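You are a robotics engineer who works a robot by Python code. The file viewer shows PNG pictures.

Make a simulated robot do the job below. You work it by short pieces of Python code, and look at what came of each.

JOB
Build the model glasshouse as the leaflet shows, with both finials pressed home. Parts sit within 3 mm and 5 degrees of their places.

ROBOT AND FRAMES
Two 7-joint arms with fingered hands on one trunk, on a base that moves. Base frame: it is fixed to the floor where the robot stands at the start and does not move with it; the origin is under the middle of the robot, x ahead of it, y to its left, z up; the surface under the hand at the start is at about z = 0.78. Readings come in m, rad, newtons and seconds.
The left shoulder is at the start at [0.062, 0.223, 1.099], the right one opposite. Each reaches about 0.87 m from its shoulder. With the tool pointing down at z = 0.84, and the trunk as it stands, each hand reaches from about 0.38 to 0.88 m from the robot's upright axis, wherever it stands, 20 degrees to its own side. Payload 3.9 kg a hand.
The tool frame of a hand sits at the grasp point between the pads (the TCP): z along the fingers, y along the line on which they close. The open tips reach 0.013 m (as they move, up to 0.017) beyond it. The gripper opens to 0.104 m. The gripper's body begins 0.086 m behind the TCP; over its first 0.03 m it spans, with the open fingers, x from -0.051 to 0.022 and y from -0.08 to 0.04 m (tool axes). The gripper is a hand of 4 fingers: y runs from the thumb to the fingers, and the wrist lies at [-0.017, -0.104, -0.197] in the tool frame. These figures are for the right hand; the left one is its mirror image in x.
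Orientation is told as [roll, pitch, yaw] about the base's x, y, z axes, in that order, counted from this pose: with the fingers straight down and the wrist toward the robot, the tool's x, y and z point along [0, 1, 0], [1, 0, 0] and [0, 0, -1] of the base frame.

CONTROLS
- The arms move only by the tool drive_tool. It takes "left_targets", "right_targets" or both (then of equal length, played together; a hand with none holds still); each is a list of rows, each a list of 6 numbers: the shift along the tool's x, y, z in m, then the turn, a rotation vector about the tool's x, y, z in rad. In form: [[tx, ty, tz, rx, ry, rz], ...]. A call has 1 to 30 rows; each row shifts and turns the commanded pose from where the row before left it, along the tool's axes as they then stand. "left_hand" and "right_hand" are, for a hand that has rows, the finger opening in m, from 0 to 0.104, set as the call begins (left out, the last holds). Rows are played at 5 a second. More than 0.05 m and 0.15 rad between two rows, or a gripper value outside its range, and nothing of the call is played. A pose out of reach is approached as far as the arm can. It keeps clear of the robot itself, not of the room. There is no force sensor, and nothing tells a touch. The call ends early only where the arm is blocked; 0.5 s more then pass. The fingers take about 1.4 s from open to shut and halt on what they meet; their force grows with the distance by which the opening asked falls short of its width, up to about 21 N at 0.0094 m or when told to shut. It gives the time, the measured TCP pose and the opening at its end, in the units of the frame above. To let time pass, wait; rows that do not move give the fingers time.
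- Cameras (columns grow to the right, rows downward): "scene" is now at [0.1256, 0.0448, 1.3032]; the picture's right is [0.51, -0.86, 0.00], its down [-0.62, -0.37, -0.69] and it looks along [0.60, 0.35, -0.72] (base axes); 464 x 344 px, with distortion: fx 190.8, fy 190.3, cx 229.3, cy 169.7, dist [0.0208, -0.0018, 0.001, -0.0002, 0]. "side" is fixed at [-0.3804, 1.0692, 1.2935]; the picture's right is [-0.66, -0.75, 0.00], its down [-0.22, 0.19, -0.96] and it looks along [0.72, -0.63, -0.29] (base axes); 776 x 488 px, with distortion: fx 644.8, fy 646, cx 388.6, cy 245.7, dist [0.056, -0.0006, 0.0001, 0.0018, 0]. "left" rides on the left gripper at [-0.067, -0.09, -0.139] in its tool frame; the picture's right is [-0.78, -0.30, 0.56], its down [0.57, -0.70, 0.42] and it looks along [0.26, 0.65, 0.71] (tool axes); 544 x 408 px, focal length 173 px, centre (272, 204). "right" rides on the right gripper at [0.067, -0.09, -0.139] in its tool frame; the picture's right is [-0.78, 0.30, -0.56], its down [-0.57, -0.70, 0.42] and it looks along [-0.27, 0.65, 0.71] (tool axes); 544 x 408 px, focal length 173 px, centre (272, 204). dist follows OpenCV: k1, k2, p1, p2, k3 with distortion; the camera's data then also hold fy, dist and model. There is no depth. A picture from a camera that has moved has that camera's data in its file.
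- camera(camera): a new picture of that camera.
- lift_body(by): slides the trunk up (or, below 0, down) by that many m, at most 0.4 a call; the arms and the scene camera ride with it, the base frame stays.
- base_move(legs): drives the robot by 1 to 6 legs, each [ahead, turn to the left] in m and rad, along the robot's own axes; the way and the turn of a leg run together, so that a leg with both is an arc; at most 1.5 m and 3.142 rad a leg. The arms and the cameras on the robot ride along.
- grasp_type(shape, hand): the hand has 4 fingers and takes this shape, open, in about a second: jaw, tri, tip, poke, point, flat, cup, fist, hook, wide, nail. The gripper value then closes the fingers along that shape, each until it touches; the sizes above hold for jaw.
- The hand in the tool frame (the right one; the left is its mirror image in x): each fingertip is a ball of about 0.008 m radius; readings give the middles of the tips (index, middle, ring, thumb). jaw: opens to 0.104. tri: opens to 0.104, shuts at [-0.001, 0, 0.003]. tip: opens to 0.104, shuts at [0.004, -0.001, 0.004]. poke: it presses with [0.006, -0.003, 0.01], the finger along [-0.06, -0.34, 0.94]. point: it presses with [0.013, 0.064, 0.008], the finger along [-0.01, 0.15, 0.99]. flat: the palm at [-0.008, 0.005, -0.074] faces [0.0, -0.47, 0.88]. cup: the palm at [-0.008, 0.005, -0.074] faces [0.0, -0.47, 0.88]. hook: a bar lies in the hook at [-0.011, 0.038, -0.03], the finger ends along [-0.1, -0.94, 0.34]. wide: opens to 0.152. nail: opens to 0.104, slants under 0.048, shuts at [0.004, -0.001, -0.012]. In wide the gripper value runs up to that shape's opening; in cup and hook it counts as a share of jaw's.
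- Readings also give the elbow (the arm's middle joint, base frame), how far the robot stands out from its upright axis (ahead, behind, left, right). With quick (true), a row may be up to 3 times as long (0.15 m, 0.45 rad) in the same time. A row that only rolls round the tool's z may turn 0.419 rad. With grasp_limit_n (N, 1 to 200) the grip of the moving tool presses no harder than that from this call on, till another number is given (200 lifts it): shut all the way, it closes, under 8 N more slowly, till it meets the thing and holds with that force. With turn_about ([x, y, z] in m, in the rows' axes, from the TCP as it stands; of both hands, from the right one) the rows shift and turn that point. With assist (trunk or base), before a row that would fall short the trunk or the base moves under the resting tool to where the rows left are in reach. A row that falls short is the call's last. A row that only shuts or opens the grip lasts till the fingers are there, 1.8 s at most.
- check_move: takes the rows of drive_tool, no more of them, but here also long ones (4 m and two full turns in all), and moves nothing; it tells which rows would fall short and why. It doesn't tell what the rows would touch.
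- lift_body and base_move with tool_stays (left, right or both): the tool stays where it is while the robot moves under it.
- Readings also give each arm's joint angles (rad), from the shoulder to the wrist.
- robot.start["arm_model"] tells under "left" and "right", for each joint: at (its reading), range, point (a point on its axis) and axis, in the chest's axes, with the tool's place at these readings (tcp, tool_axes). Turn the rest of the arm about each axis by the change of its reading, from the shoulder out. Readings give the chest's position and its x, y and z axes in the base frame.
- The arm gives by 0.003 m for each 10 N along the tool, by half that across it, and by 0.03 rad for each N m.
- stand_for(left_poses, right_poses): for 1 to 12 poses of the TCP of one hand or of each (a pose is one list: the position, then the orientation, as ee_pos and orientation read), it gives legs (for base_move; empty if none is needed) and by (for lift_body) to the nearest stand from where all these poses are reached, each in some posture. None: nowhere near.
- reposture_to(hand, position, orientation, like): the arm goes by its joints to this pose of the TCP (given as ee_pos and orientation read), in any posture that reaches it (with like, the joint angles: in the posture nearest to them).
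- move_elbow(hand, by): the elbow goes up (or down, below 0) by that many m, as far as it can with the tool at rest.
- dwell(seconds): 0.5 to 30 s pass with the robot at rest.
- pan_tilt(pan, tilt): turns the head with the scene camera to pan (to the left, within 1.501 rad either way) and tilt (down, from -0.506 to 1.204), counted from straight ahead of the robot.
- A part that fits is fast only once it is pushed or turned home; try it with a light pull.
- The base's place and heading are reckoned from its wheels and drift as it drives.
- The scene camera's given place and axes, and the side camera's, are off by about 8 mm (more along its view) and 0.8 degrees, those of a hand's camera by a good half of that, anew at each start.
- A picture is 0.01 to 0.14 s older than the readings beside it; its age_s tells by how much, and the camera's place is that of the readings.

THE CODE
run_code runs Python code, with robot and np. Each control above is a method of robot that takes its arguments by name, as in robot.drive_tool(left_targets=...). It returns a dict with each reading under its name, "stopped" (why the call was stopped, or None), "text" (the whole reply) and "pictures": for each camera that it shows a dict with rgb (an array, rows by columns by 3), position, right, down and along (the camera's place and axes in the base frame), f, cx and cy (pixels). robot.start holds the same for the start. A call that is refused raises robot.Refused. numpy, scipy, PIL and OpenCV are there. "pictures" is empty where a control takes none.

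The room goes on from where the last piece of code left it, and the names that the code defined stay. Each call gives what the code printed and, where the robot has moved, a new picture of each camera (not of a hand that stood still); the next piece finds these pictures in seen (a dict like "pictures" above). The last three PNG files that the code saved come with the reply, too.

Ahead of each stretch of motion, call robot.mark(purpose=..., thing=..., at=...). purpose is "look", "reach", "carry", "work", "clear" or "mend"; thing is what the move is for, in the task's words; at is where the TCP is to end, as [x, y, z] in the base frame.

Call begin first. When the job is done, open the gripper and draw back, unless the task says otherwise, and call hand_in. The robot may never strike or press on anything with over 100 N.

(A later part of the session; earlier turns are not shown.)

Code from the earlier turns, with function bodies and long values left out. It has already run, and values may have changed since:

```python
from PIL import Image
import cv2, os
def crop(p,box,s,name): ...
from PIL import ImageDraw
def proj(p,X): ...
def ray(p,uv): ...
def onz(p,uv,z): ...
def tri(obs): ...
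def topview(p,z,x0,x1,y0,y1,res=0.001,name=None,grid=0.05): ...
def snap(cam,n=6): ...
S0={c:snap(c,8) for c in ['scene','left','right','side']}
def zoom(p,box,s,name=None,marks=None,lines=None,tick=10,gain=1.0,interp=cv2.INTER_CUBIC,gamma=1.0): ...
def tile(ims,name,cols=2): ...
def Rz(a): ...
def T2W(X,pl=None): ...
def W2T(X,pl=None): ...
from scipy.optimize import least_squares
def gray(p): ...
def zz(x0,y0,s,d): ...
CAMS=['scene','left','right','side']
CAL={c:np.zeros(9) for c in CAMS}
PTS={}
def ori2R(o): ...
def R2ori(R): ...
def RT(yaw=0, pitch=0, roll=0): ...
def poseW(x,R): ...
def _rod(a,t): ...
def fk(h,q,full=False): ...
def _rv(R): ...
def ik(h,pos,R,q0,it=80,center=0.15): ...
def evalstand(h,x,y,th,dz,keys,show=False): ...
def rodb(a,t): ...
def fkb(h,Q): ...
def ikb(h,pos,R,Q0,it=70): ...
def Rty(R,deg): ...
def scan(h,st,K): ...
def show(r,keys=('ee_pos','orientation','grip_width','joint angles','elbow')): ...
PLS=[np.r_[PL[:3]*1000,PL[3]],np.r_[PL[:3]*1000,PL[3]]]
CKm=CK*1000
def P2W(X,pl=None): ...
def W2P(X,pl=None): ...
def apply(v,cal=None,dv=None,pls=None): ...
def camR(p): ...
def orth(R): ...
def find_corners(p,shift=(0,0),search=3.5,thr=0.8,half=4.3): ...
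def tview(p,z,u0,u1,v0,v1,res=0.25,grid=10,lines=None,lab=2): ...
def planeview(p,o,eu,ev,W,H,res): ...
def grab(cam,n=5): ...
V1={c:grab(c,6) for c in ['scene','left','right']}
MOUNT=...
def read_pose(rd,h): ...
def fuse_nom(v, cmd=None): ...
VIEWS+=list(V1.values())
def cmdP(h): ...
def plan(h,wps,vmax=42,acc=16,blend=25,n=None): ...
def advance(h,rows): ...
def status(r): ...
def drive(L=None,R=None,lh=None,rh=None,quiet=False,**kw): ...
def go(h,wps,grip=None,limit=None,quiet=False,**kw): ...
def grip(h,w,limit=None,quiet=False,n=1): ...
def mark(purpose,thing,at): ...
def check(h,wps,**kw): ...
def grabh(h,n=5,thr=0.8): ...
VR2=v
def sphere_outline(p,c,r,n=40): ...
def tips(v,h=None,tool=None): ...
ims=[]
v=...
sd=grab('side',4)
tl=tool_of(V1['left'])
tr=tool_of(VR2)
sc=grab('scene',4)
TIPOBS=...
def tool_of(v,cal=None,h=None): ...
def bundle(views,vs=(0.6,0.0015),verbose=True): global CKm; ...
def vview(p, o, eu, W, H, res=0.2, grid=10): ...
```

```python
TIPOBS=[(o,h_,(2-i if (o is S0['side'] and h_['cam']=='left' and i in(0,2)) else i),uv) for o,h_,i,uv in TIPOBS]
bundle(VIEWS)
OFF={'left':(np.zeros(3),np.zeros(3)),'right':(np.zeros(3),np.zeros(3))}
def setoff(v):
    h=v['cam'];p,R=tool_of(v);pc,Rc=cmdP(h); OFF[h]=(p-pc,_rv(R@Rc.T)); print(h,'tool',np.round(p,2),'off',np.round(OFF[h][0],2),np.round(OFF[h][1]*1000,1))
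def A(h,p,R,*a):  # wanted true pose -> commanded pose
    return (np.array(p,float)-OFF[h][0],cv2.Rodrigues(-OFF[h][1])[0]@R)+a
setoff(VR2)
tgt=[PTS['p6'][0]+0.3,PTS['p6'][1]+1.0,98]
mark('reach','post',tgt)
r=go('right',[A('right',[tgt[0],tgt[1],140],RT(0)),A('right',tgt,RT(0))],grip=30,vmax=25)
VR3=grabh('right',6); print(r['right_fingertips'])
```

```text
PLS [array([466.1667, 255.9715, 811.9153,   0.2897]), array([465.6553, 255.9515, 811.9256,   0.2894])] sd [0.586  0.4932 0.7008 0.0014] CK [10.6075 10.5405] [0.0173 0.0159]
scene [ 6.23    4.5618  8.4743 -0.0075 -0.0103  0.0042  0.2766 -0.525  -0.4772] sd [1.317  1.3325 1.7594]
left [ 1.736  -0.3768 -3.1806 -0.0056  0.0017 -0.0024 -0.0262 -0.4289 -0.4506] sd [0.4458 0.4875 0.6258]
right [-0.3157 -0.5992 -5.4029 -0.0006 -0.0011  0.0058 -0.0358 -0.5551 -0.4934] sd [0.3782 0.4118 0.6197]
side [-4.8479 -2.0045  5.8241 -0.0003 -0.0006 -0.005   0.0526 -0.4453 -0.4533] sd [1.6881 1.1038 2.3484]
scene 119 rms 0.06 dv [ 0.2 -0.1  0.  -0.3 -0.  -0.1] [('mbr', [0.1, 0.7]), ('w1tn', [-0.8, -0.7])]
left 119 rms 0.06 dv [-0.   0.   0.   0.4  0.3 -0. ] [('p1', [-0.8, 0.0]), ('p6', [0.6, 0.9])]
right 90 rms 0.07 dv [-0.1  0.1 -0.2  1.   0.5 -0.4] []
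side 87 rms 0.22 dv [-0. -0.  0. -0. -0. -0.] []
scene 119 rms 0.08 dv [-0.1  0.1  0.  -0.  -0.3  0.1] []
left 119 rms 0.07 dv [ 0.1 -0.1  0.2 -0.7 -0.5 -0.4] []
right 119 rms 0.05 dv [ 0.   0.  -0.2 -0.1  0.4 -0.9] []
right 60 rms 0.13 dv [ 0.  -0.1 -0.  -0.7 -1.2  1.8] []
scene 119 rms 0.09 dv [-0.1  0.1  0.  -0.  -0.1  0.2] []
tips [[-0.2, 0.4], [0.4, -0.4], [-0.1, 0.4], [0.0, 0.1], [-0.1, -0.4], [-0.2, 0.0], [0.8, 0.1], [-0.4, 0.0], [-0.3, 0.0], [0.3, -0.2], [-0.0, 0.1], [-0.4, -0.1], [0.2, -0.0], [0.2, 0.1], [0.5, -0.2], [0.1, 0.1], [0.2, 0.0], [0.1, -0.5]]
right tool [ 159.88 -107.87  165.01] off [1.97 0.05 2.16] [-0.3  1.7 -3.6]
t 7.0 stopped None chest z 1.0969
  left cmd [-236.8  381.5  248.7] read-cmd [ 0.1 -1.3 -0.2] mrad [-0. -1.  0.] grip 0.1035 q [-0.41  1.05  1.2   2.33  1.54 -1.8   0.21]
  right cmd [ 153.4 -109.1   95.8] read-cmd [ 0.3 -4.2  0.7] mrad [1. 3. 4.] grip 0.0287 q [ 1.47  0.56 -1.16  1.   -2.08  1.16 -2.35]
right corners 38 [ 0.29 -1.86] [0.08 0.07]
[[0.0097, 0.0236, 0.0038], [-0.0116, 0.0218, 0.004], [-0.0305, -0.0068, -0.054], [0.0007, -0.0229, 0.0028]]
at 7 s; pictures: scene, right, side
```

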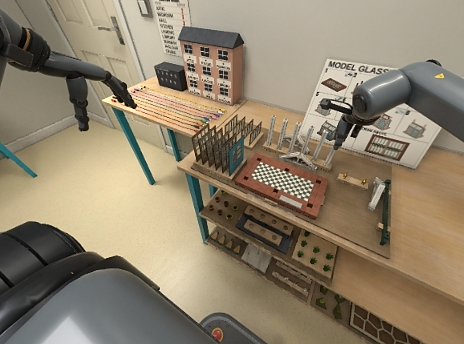

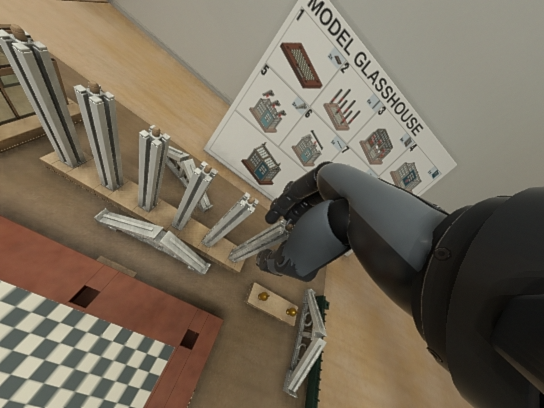

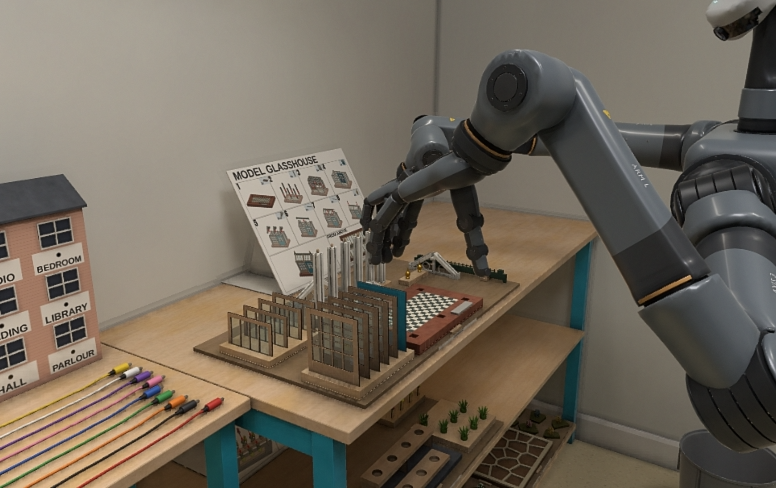

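```python
def refine(v,vs=(0.9,0.002),pts=True,verbose=True):
    for it in range(2):
        k=v['ck']; X=np.c_[k[:,0]*CKm[0],k[:,1]*CKm[1],np.zeros(len(k))]
        nn=[n for n in v['pts'] if n in PTS] if pts else []
        def res(d):
            q=apply(v,dv=d); o=[((proj(q,X)-k[:,2:4])/0.15).ravel(),d[:3]/vs[0],d[3:]/vs[1]]
            if nn: o.append(((proj(q,np.array([PTS[n] for n in nn]))-np.array([v['pts'][n] for n in nn]))/0.4).ravel())
            return np.concatenate(o)
        r=least_squares(res,v['dv'],loss='soft_l1',f_scale=1.5,x_scale=[1,1,1,.003,.003,.003]); v['dv']=r.x; v.update(apply(v))
        if it==0:
            k2=find_corners(v,thr=0.8 if v['cam'] in('left','right') else 0.7,search=1.5)
            if len(k2): v['ck']=k2
    e=proj(v,X)-k[:,2:4]
    if verbose: print(v['cam'],'n',len(k),'rms %.2f'%(np.sqrt((e**2).mean()) if len(e) else 0),'dv',np.round(v['dv']*[1,1,1,1e3,1e3,1e3],1))
    return v
refine(VR3); setoff(VR3)
print('read',W2P(read_pose(VR3['read'],'right')[0]),'fused',W2P(VR3['toolread'][0]))
def box_edges(lo,hi):
    E=[]
    for a in range(3):
        b,c=(a+1)%3,(a+2)%3
        for s in(lo[b],hi[b]):
            for t in(lo[c],hi[c]):
                p=np.zeros((2,3));p[:,b]=s;p[:,c]=t;p[0,a]=lo[a];p[1,a]=hi[a];E.append(p)
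    return E
PB=lambda u,v_,z0=-10,z1=118:box_edges([u-7,v_-7,z0],[u+7,v_+7,z1])
zoom(VR3,(215,190,315,290),14,'a.png',lines=PB(155.1,-110.1)+[(sphere_outline(VR3,c,7.3),(255,0,255)) for c in tips(VR3)[[0,1,3]]],gamma=0.7)
zoom(VR3,(0,20,130,200),8,'b.png')
zoom(VR3,(85,110,270,285),8,'c.png')
```

```text
right n 37 rms 0.09 dv [-1.2 -0.1 -0.8  1.3  0.2  3.6]
right tool [ 152.67 -111.76   96.58] off [-0.69 -2.66  0.74] [ 2.3 -0.5  1.5]
read [ 153.6901 -113.3328   96.5744] fused [ 153.3362 -113.1033   96.6749]
at 7 s; pictures: a.png, b.png, c.png
```

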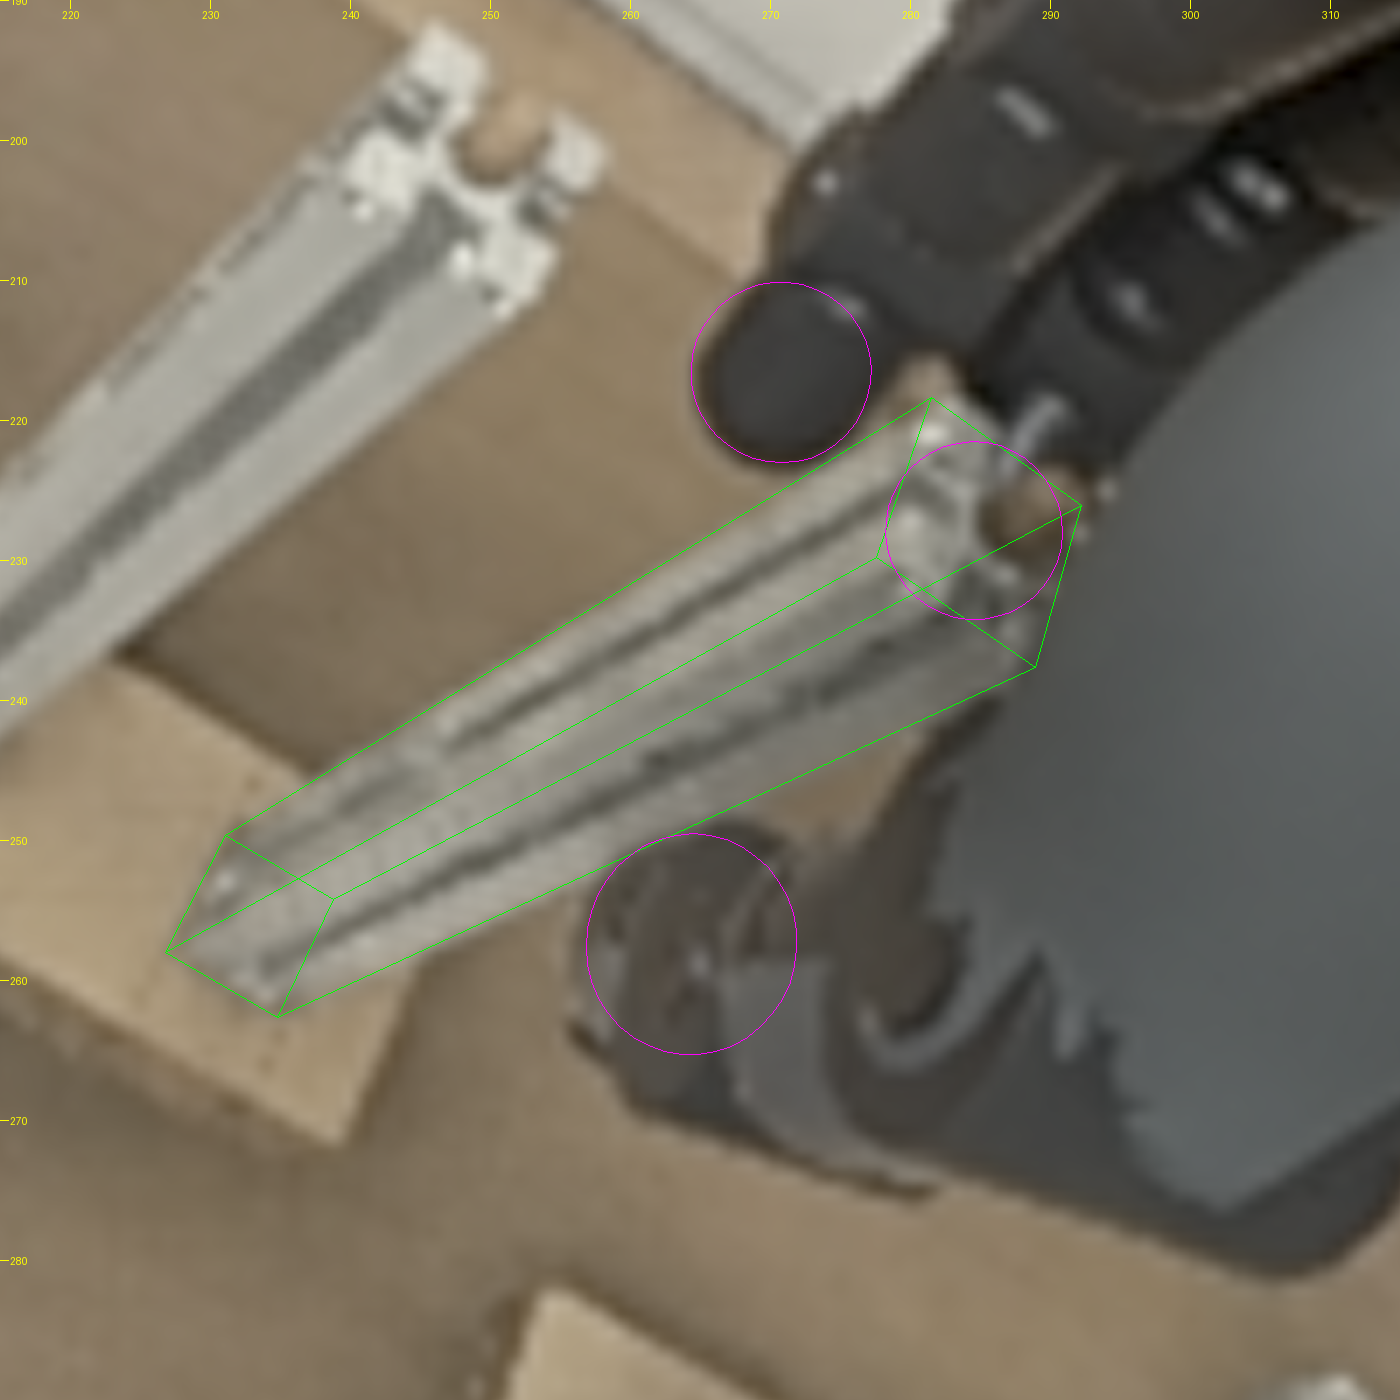

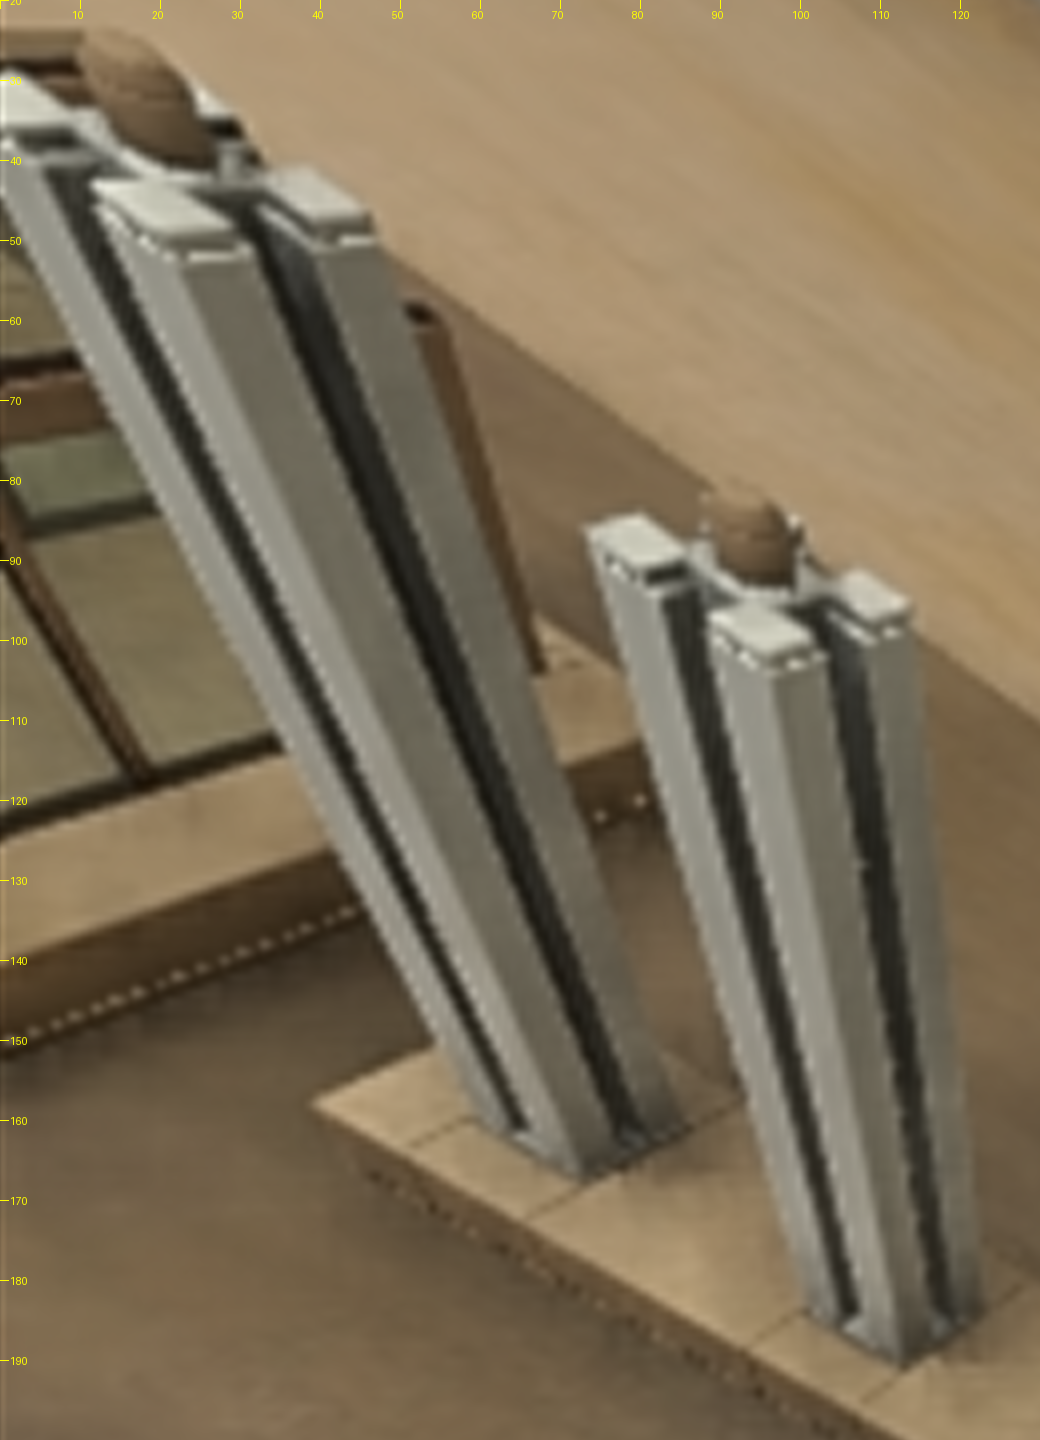

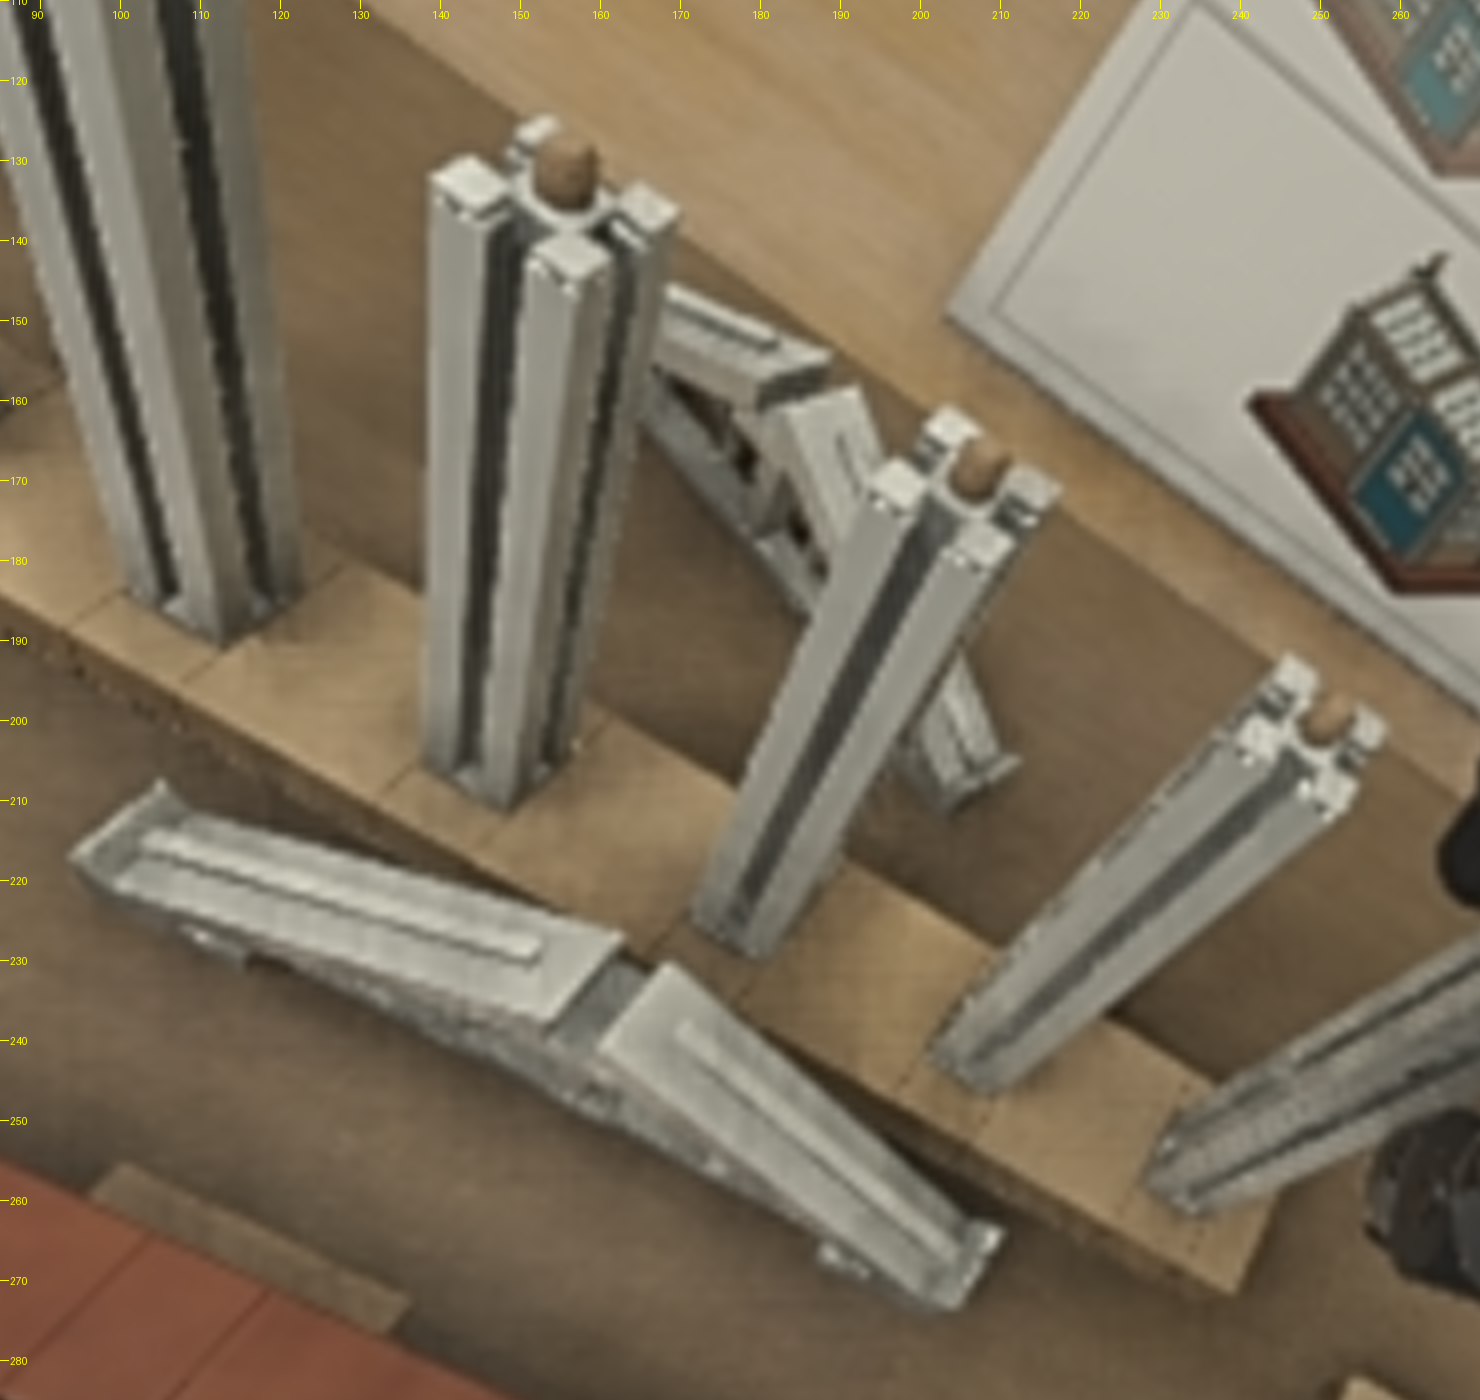

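```python
def look(h,n=4,verbose=True):
    v=grab(h,n); fuse_nom(v); v.update(apply(v)); v['ck']=find_corners(v,thr=0.8); refine(v,verbose=verbose); setoff(v); return v
r=go('right',[A('right',tgt,RT(0))],vmax=25)
v=look('right'); print('want',tgt)
```

```text
t 7.7 stopped None chest z 1.0969
  left cmd [-236.8  381.5  248.7] read-cmd [ 0.  -1.2 -0.3] mrad [-0. -1.  0.] grip 0.1035 q [-0.41  1.05  1.2   2.33  1.54 -1.8   0.21]
  right cmd [ 156.  -106.4   97.3] read-cmd [-0.5 -1.2  0.7] mrad [1. 3. 0.] grip 0.0287 q [ 1.48  0.54 -1.16  0.98 -2.08  1.16 -2.34]
right n 37 rms 0.10 dv [-0.8  0.5 -0.8  0.7  0.7  2.5]
right tool [ 155.08 -108.01   97.39] off [-0.95 -1.63  0.13] [ 2.6 -0.3 -2.1]
want [np.float64(155.33212759607477), np.float64(-109.04116051272418), 98]
at 8 s; pictures: scene, right, side
```

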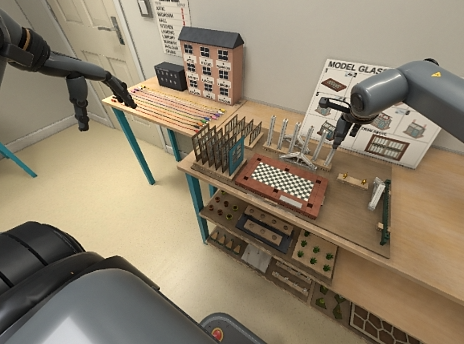

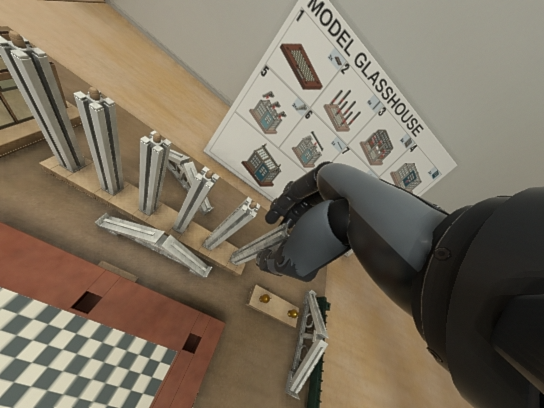

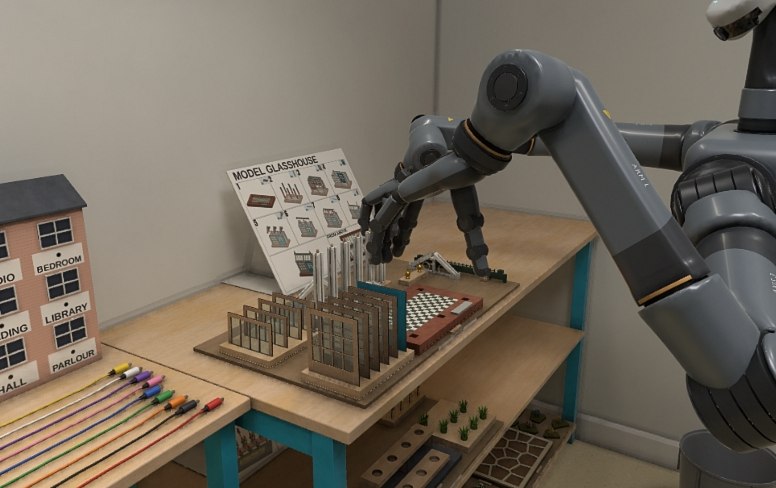

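```python
r=grip('right',0,limit=12); print(r['right_fingertips'])
VG=look('right')
zoom(VG,(215,190,315,290),14,'a.png',lines=PB(155.1,-110.1)+[(sphere_outline(VG,c,7.3),(255,0,255)) for c in tips(VG)[[0,1,3]]],gamma=0.7)
print(tips(VG))
```

```text
t 9.0 stopped None chest z 1.0969
  left cmd [-236.8  381.5  248.7] read-cmd [ 0.3 -1.4 -0.3] mrad [-0. -1.  0.] grip 0.1035 q [-0.41  1.05  1.2   2.33  1.54 -1.8   0.21]
  right cmd [ 156.  -106.4   97.3] read-cmd [-0.5 -1.4  0.2] mrad [1. 2. 0.] grip 0.0092 q [ 1.48  0.54 -1.16  0.98 -2.08  1.16 -2.34]
[[0.0082, 0.0098, 0.0035], [-0.0107, 0.011, 0.0038], [-0.0308, -0.0062, -0.0553], [0.0, -0.0115, 0.0016]]
right n 37 rms 0.10 dv [-0.7  0.5 -0.9  0.8  0.2  2.3]
right tool [ 155.15 -108.21   97.01] off [-0.88 -1.83 -0.26] [ 2.8 -0.8 -1.6]
[[ 164.9752 -100.0403   93.5143]
 [ 166.1163 -118.9438   93.2053]
 [ 148.8319 -139.0194  152.289 ]
 [ 143.649  -108.1747   95.4024]]
at 9 s; pictures: scene, right, side, a.png
```

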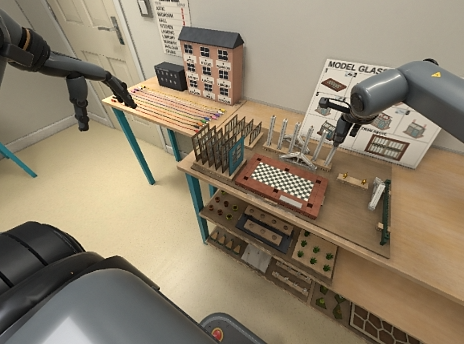

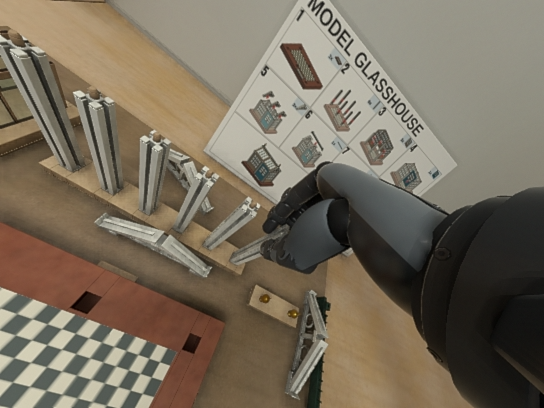

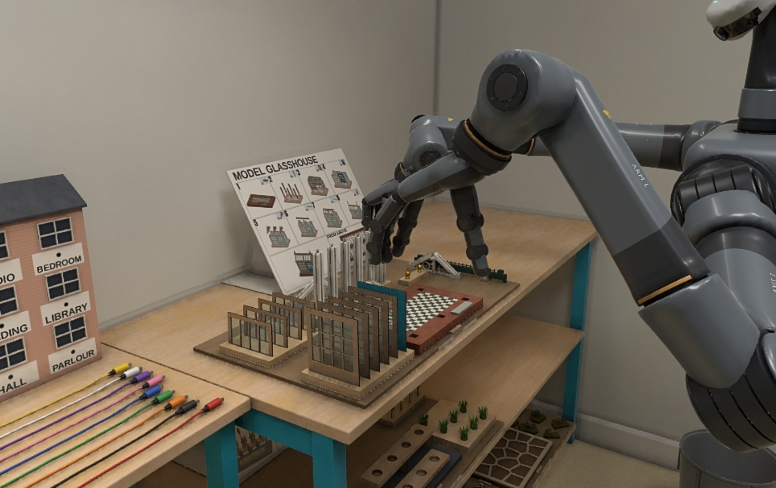

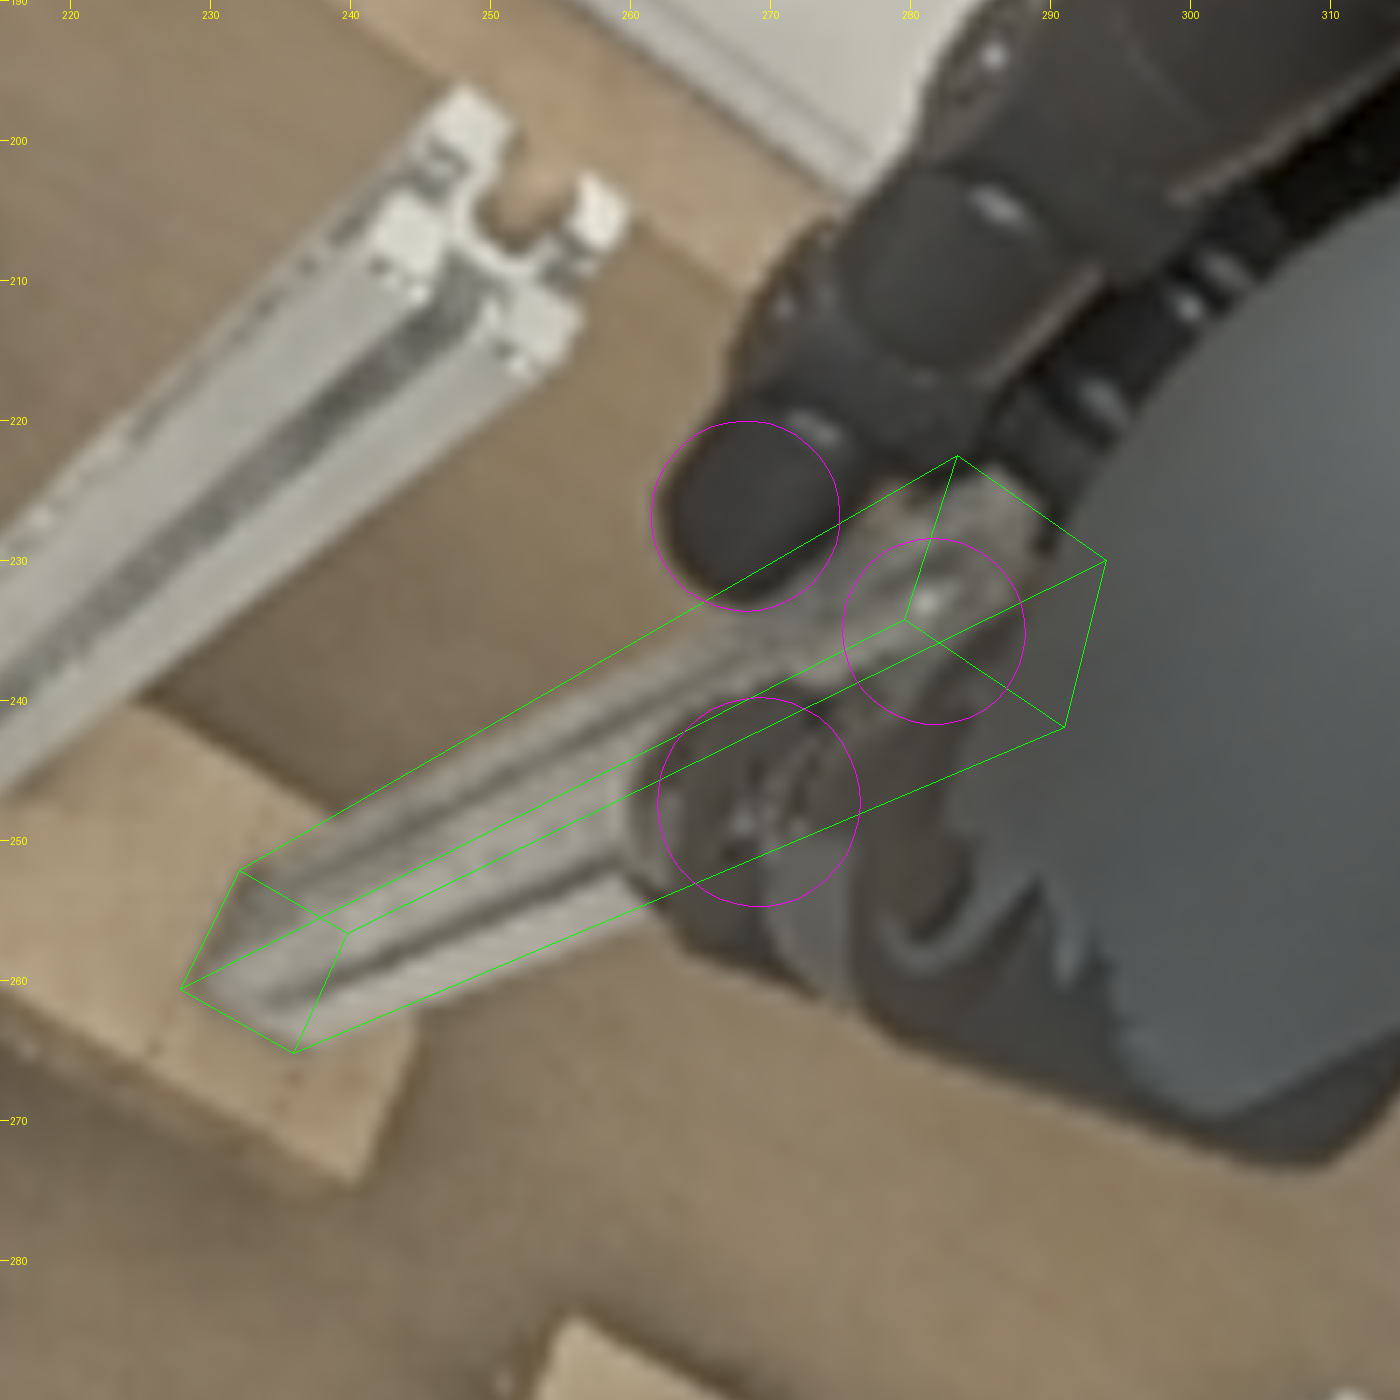

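```python
SU,SV=52.6,105.0
p0,R0c=cmdP('right')
mark('carry','post',[-SU,-SV,128])
wp=[(p0+[0,0,18],R0c,10),(p0+[0,0,50],R0c,30),([-SU+0.5,-SV+2,147],RT(0)),([-SU+0.5,-SV+2,128],RT(0),12)]
r=go('right',wp,blend=[0,22,12])
VH=look('right',6); print(r['right_fingertips'])
SH=grab('side',4); CH=grab('scene',4); CH['ck']=find_corners(CH,thr=0.7); refine(CH)
sock=lambda u,v_,w=7.3:[np.array([[u-w,v_-w,0],[u+w,v_-w,0],[u+w,v_+w,0],[u-w,v_+w,0],[u-w,v_-w,0]])]
zoom(VH,(210,200,310,290),14,'a.png',lines=sock(-SU,-SV),gamma=0.8)
tile([zoom(SH,(435,225,495,315),10),zoom(CH,(290,150,350,240),10)],'b.png')
```

```text
t 11.6 stopped None chest z 1.0971
  left cmd [-236.8  381.5  248.7] read-cmd [ 0.1 -1.2 -0.3] mrad [-0. -1.  0.] grip 0.1035 q [-0.41  1.05  1.2   2.33  1.54 -1.8   0.21]
  right cmd [ -52.1 -103.   128. ] read-cmd [-0.7 -2.   1.3] mrad [ 1.  2. -1.] grip 0.0002 q [ 1.45  0.88 -1.13  1.9  -2.09  1.51 -1.83]
right n 119 rms 0.05 dv [-0.7 -0.7 -0.4  0.3  3.1 -0.8]
right tool [ -52.34 -104.81  129.19] off [-0.24 -1.81  1.19] [-1.7 -0.8 -2.1]
[[0.0071, 0.0046, 0.004], [-0.0107, 0.0026, 0.0025], [-0.0303, -0.0067, -0.062], [0.0011, -0.0041, 0.002]]
scene n 119 rms 0.08 dv [-0.   0.1  0.2 -0.  -0.1  0.2]
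at 12 s; pictures: scene, right, side, a.png, b.png
```

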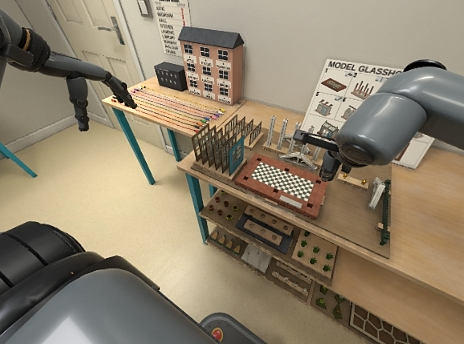

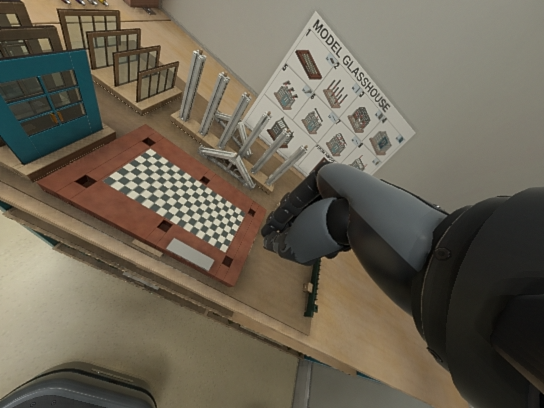

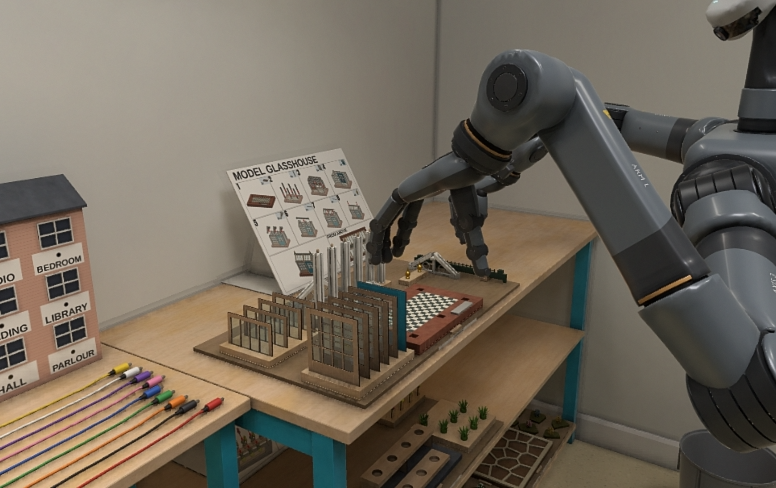

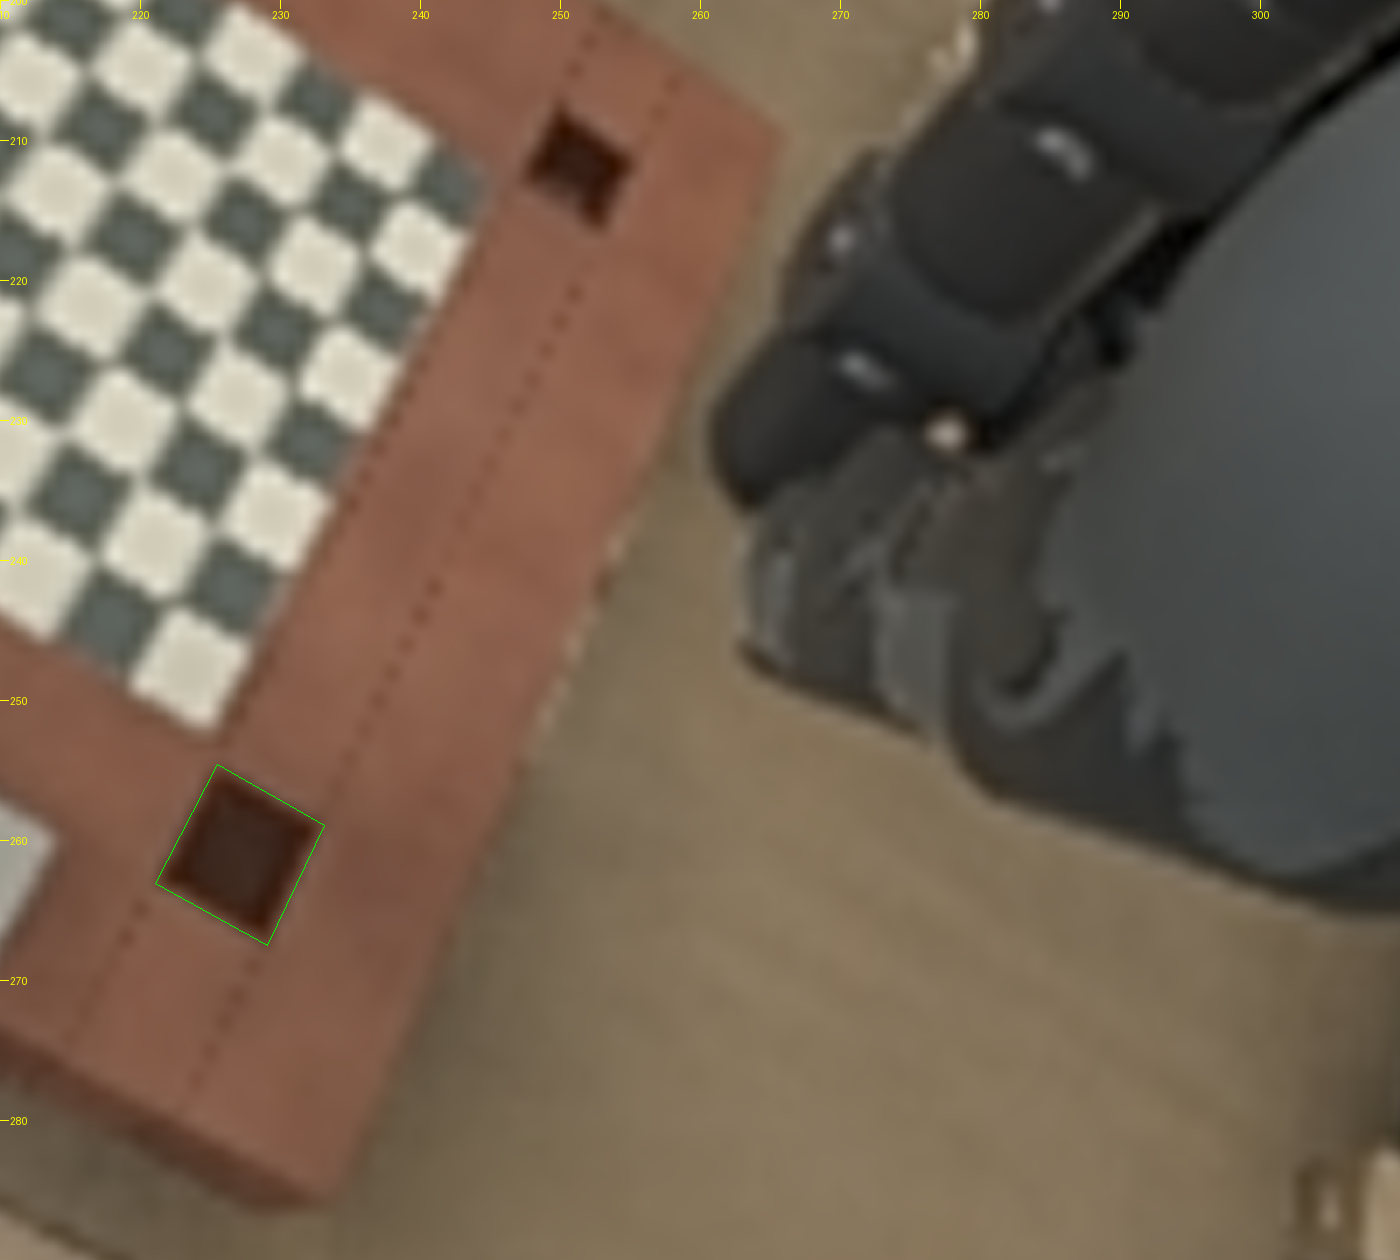

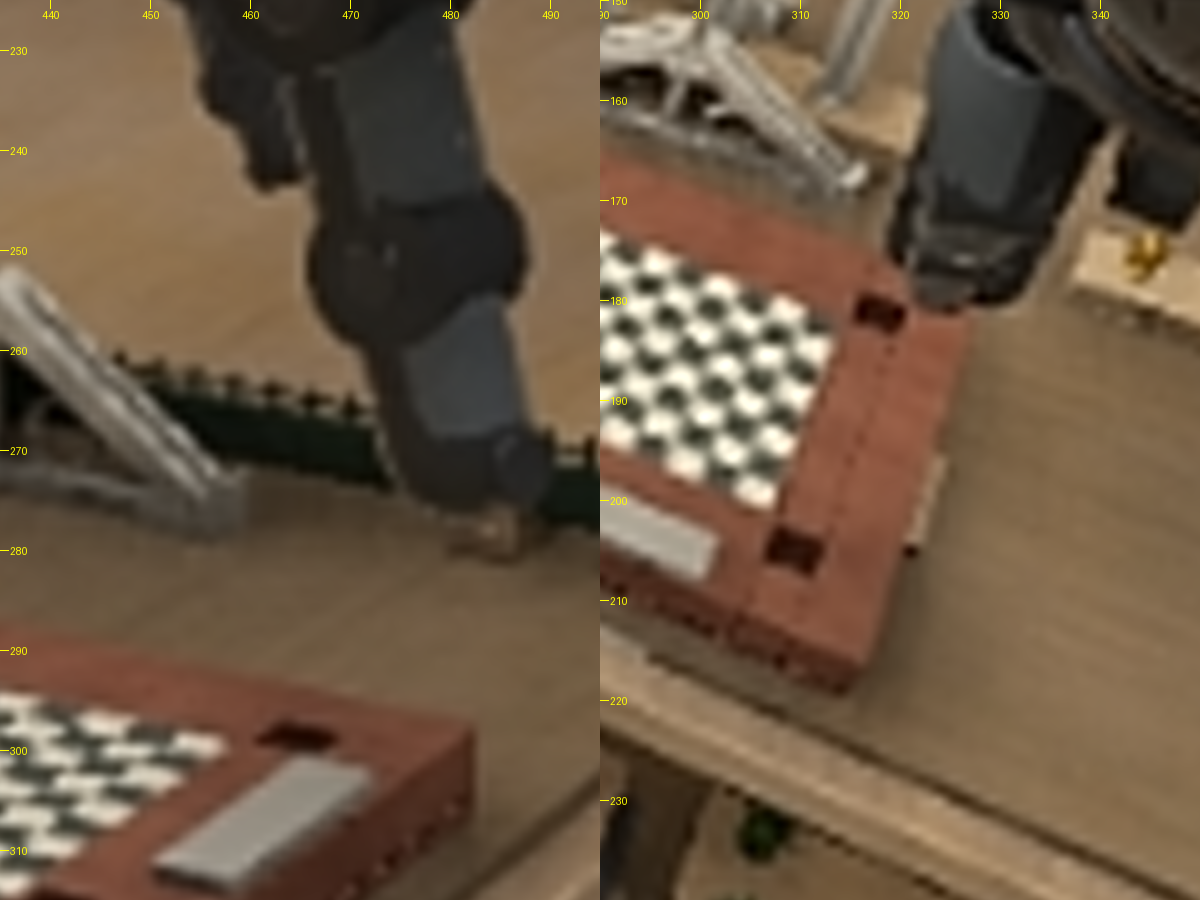

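```python
zoom(VH,(160,40,320,200),8,'a.png',lines=sum([PB(155.4,v_) for v_ in(-110,-66,-22,22,66,110)],[]))
def profile_unwarp(p,u,v_,z0=-25,z1=135,w=18,res=0.15):
    d=np.array([u,v_])-p['position'][:2]; d/=np.linalg.norm(d); e=np.array([d[1],-d[0],0])
    im=Image.fromarray(planeview(p,np.array([u,v_,z1])-w*e,e,[0,0,-1],int(2*w/res),int((z1-z0)/res),res)); dr=ImageDraw.Draw(im)
    hw=7*(abs(e[0])+abs(e[1]))
    for s in(-hw,hw):
        for z in range(z0,z1,6): dr.line([((w+s)/res,(z1-z)/res),((w+s)/res,(z1-z-1.5)/res)],fill=(0,255,0))
    for z in range(-20,z1,10): dr.text((2,(z1-z)/res-5),str(z),fill=(255,255,0))
    return im
tile([profile_unwarp(q,155.1,-110.1) for q in [VR3,VG,VH,V1['left'],sc,CH,S0['side']]],'b.png',7)
```

```text
at 12 s; pictures: a.png, b.png
```

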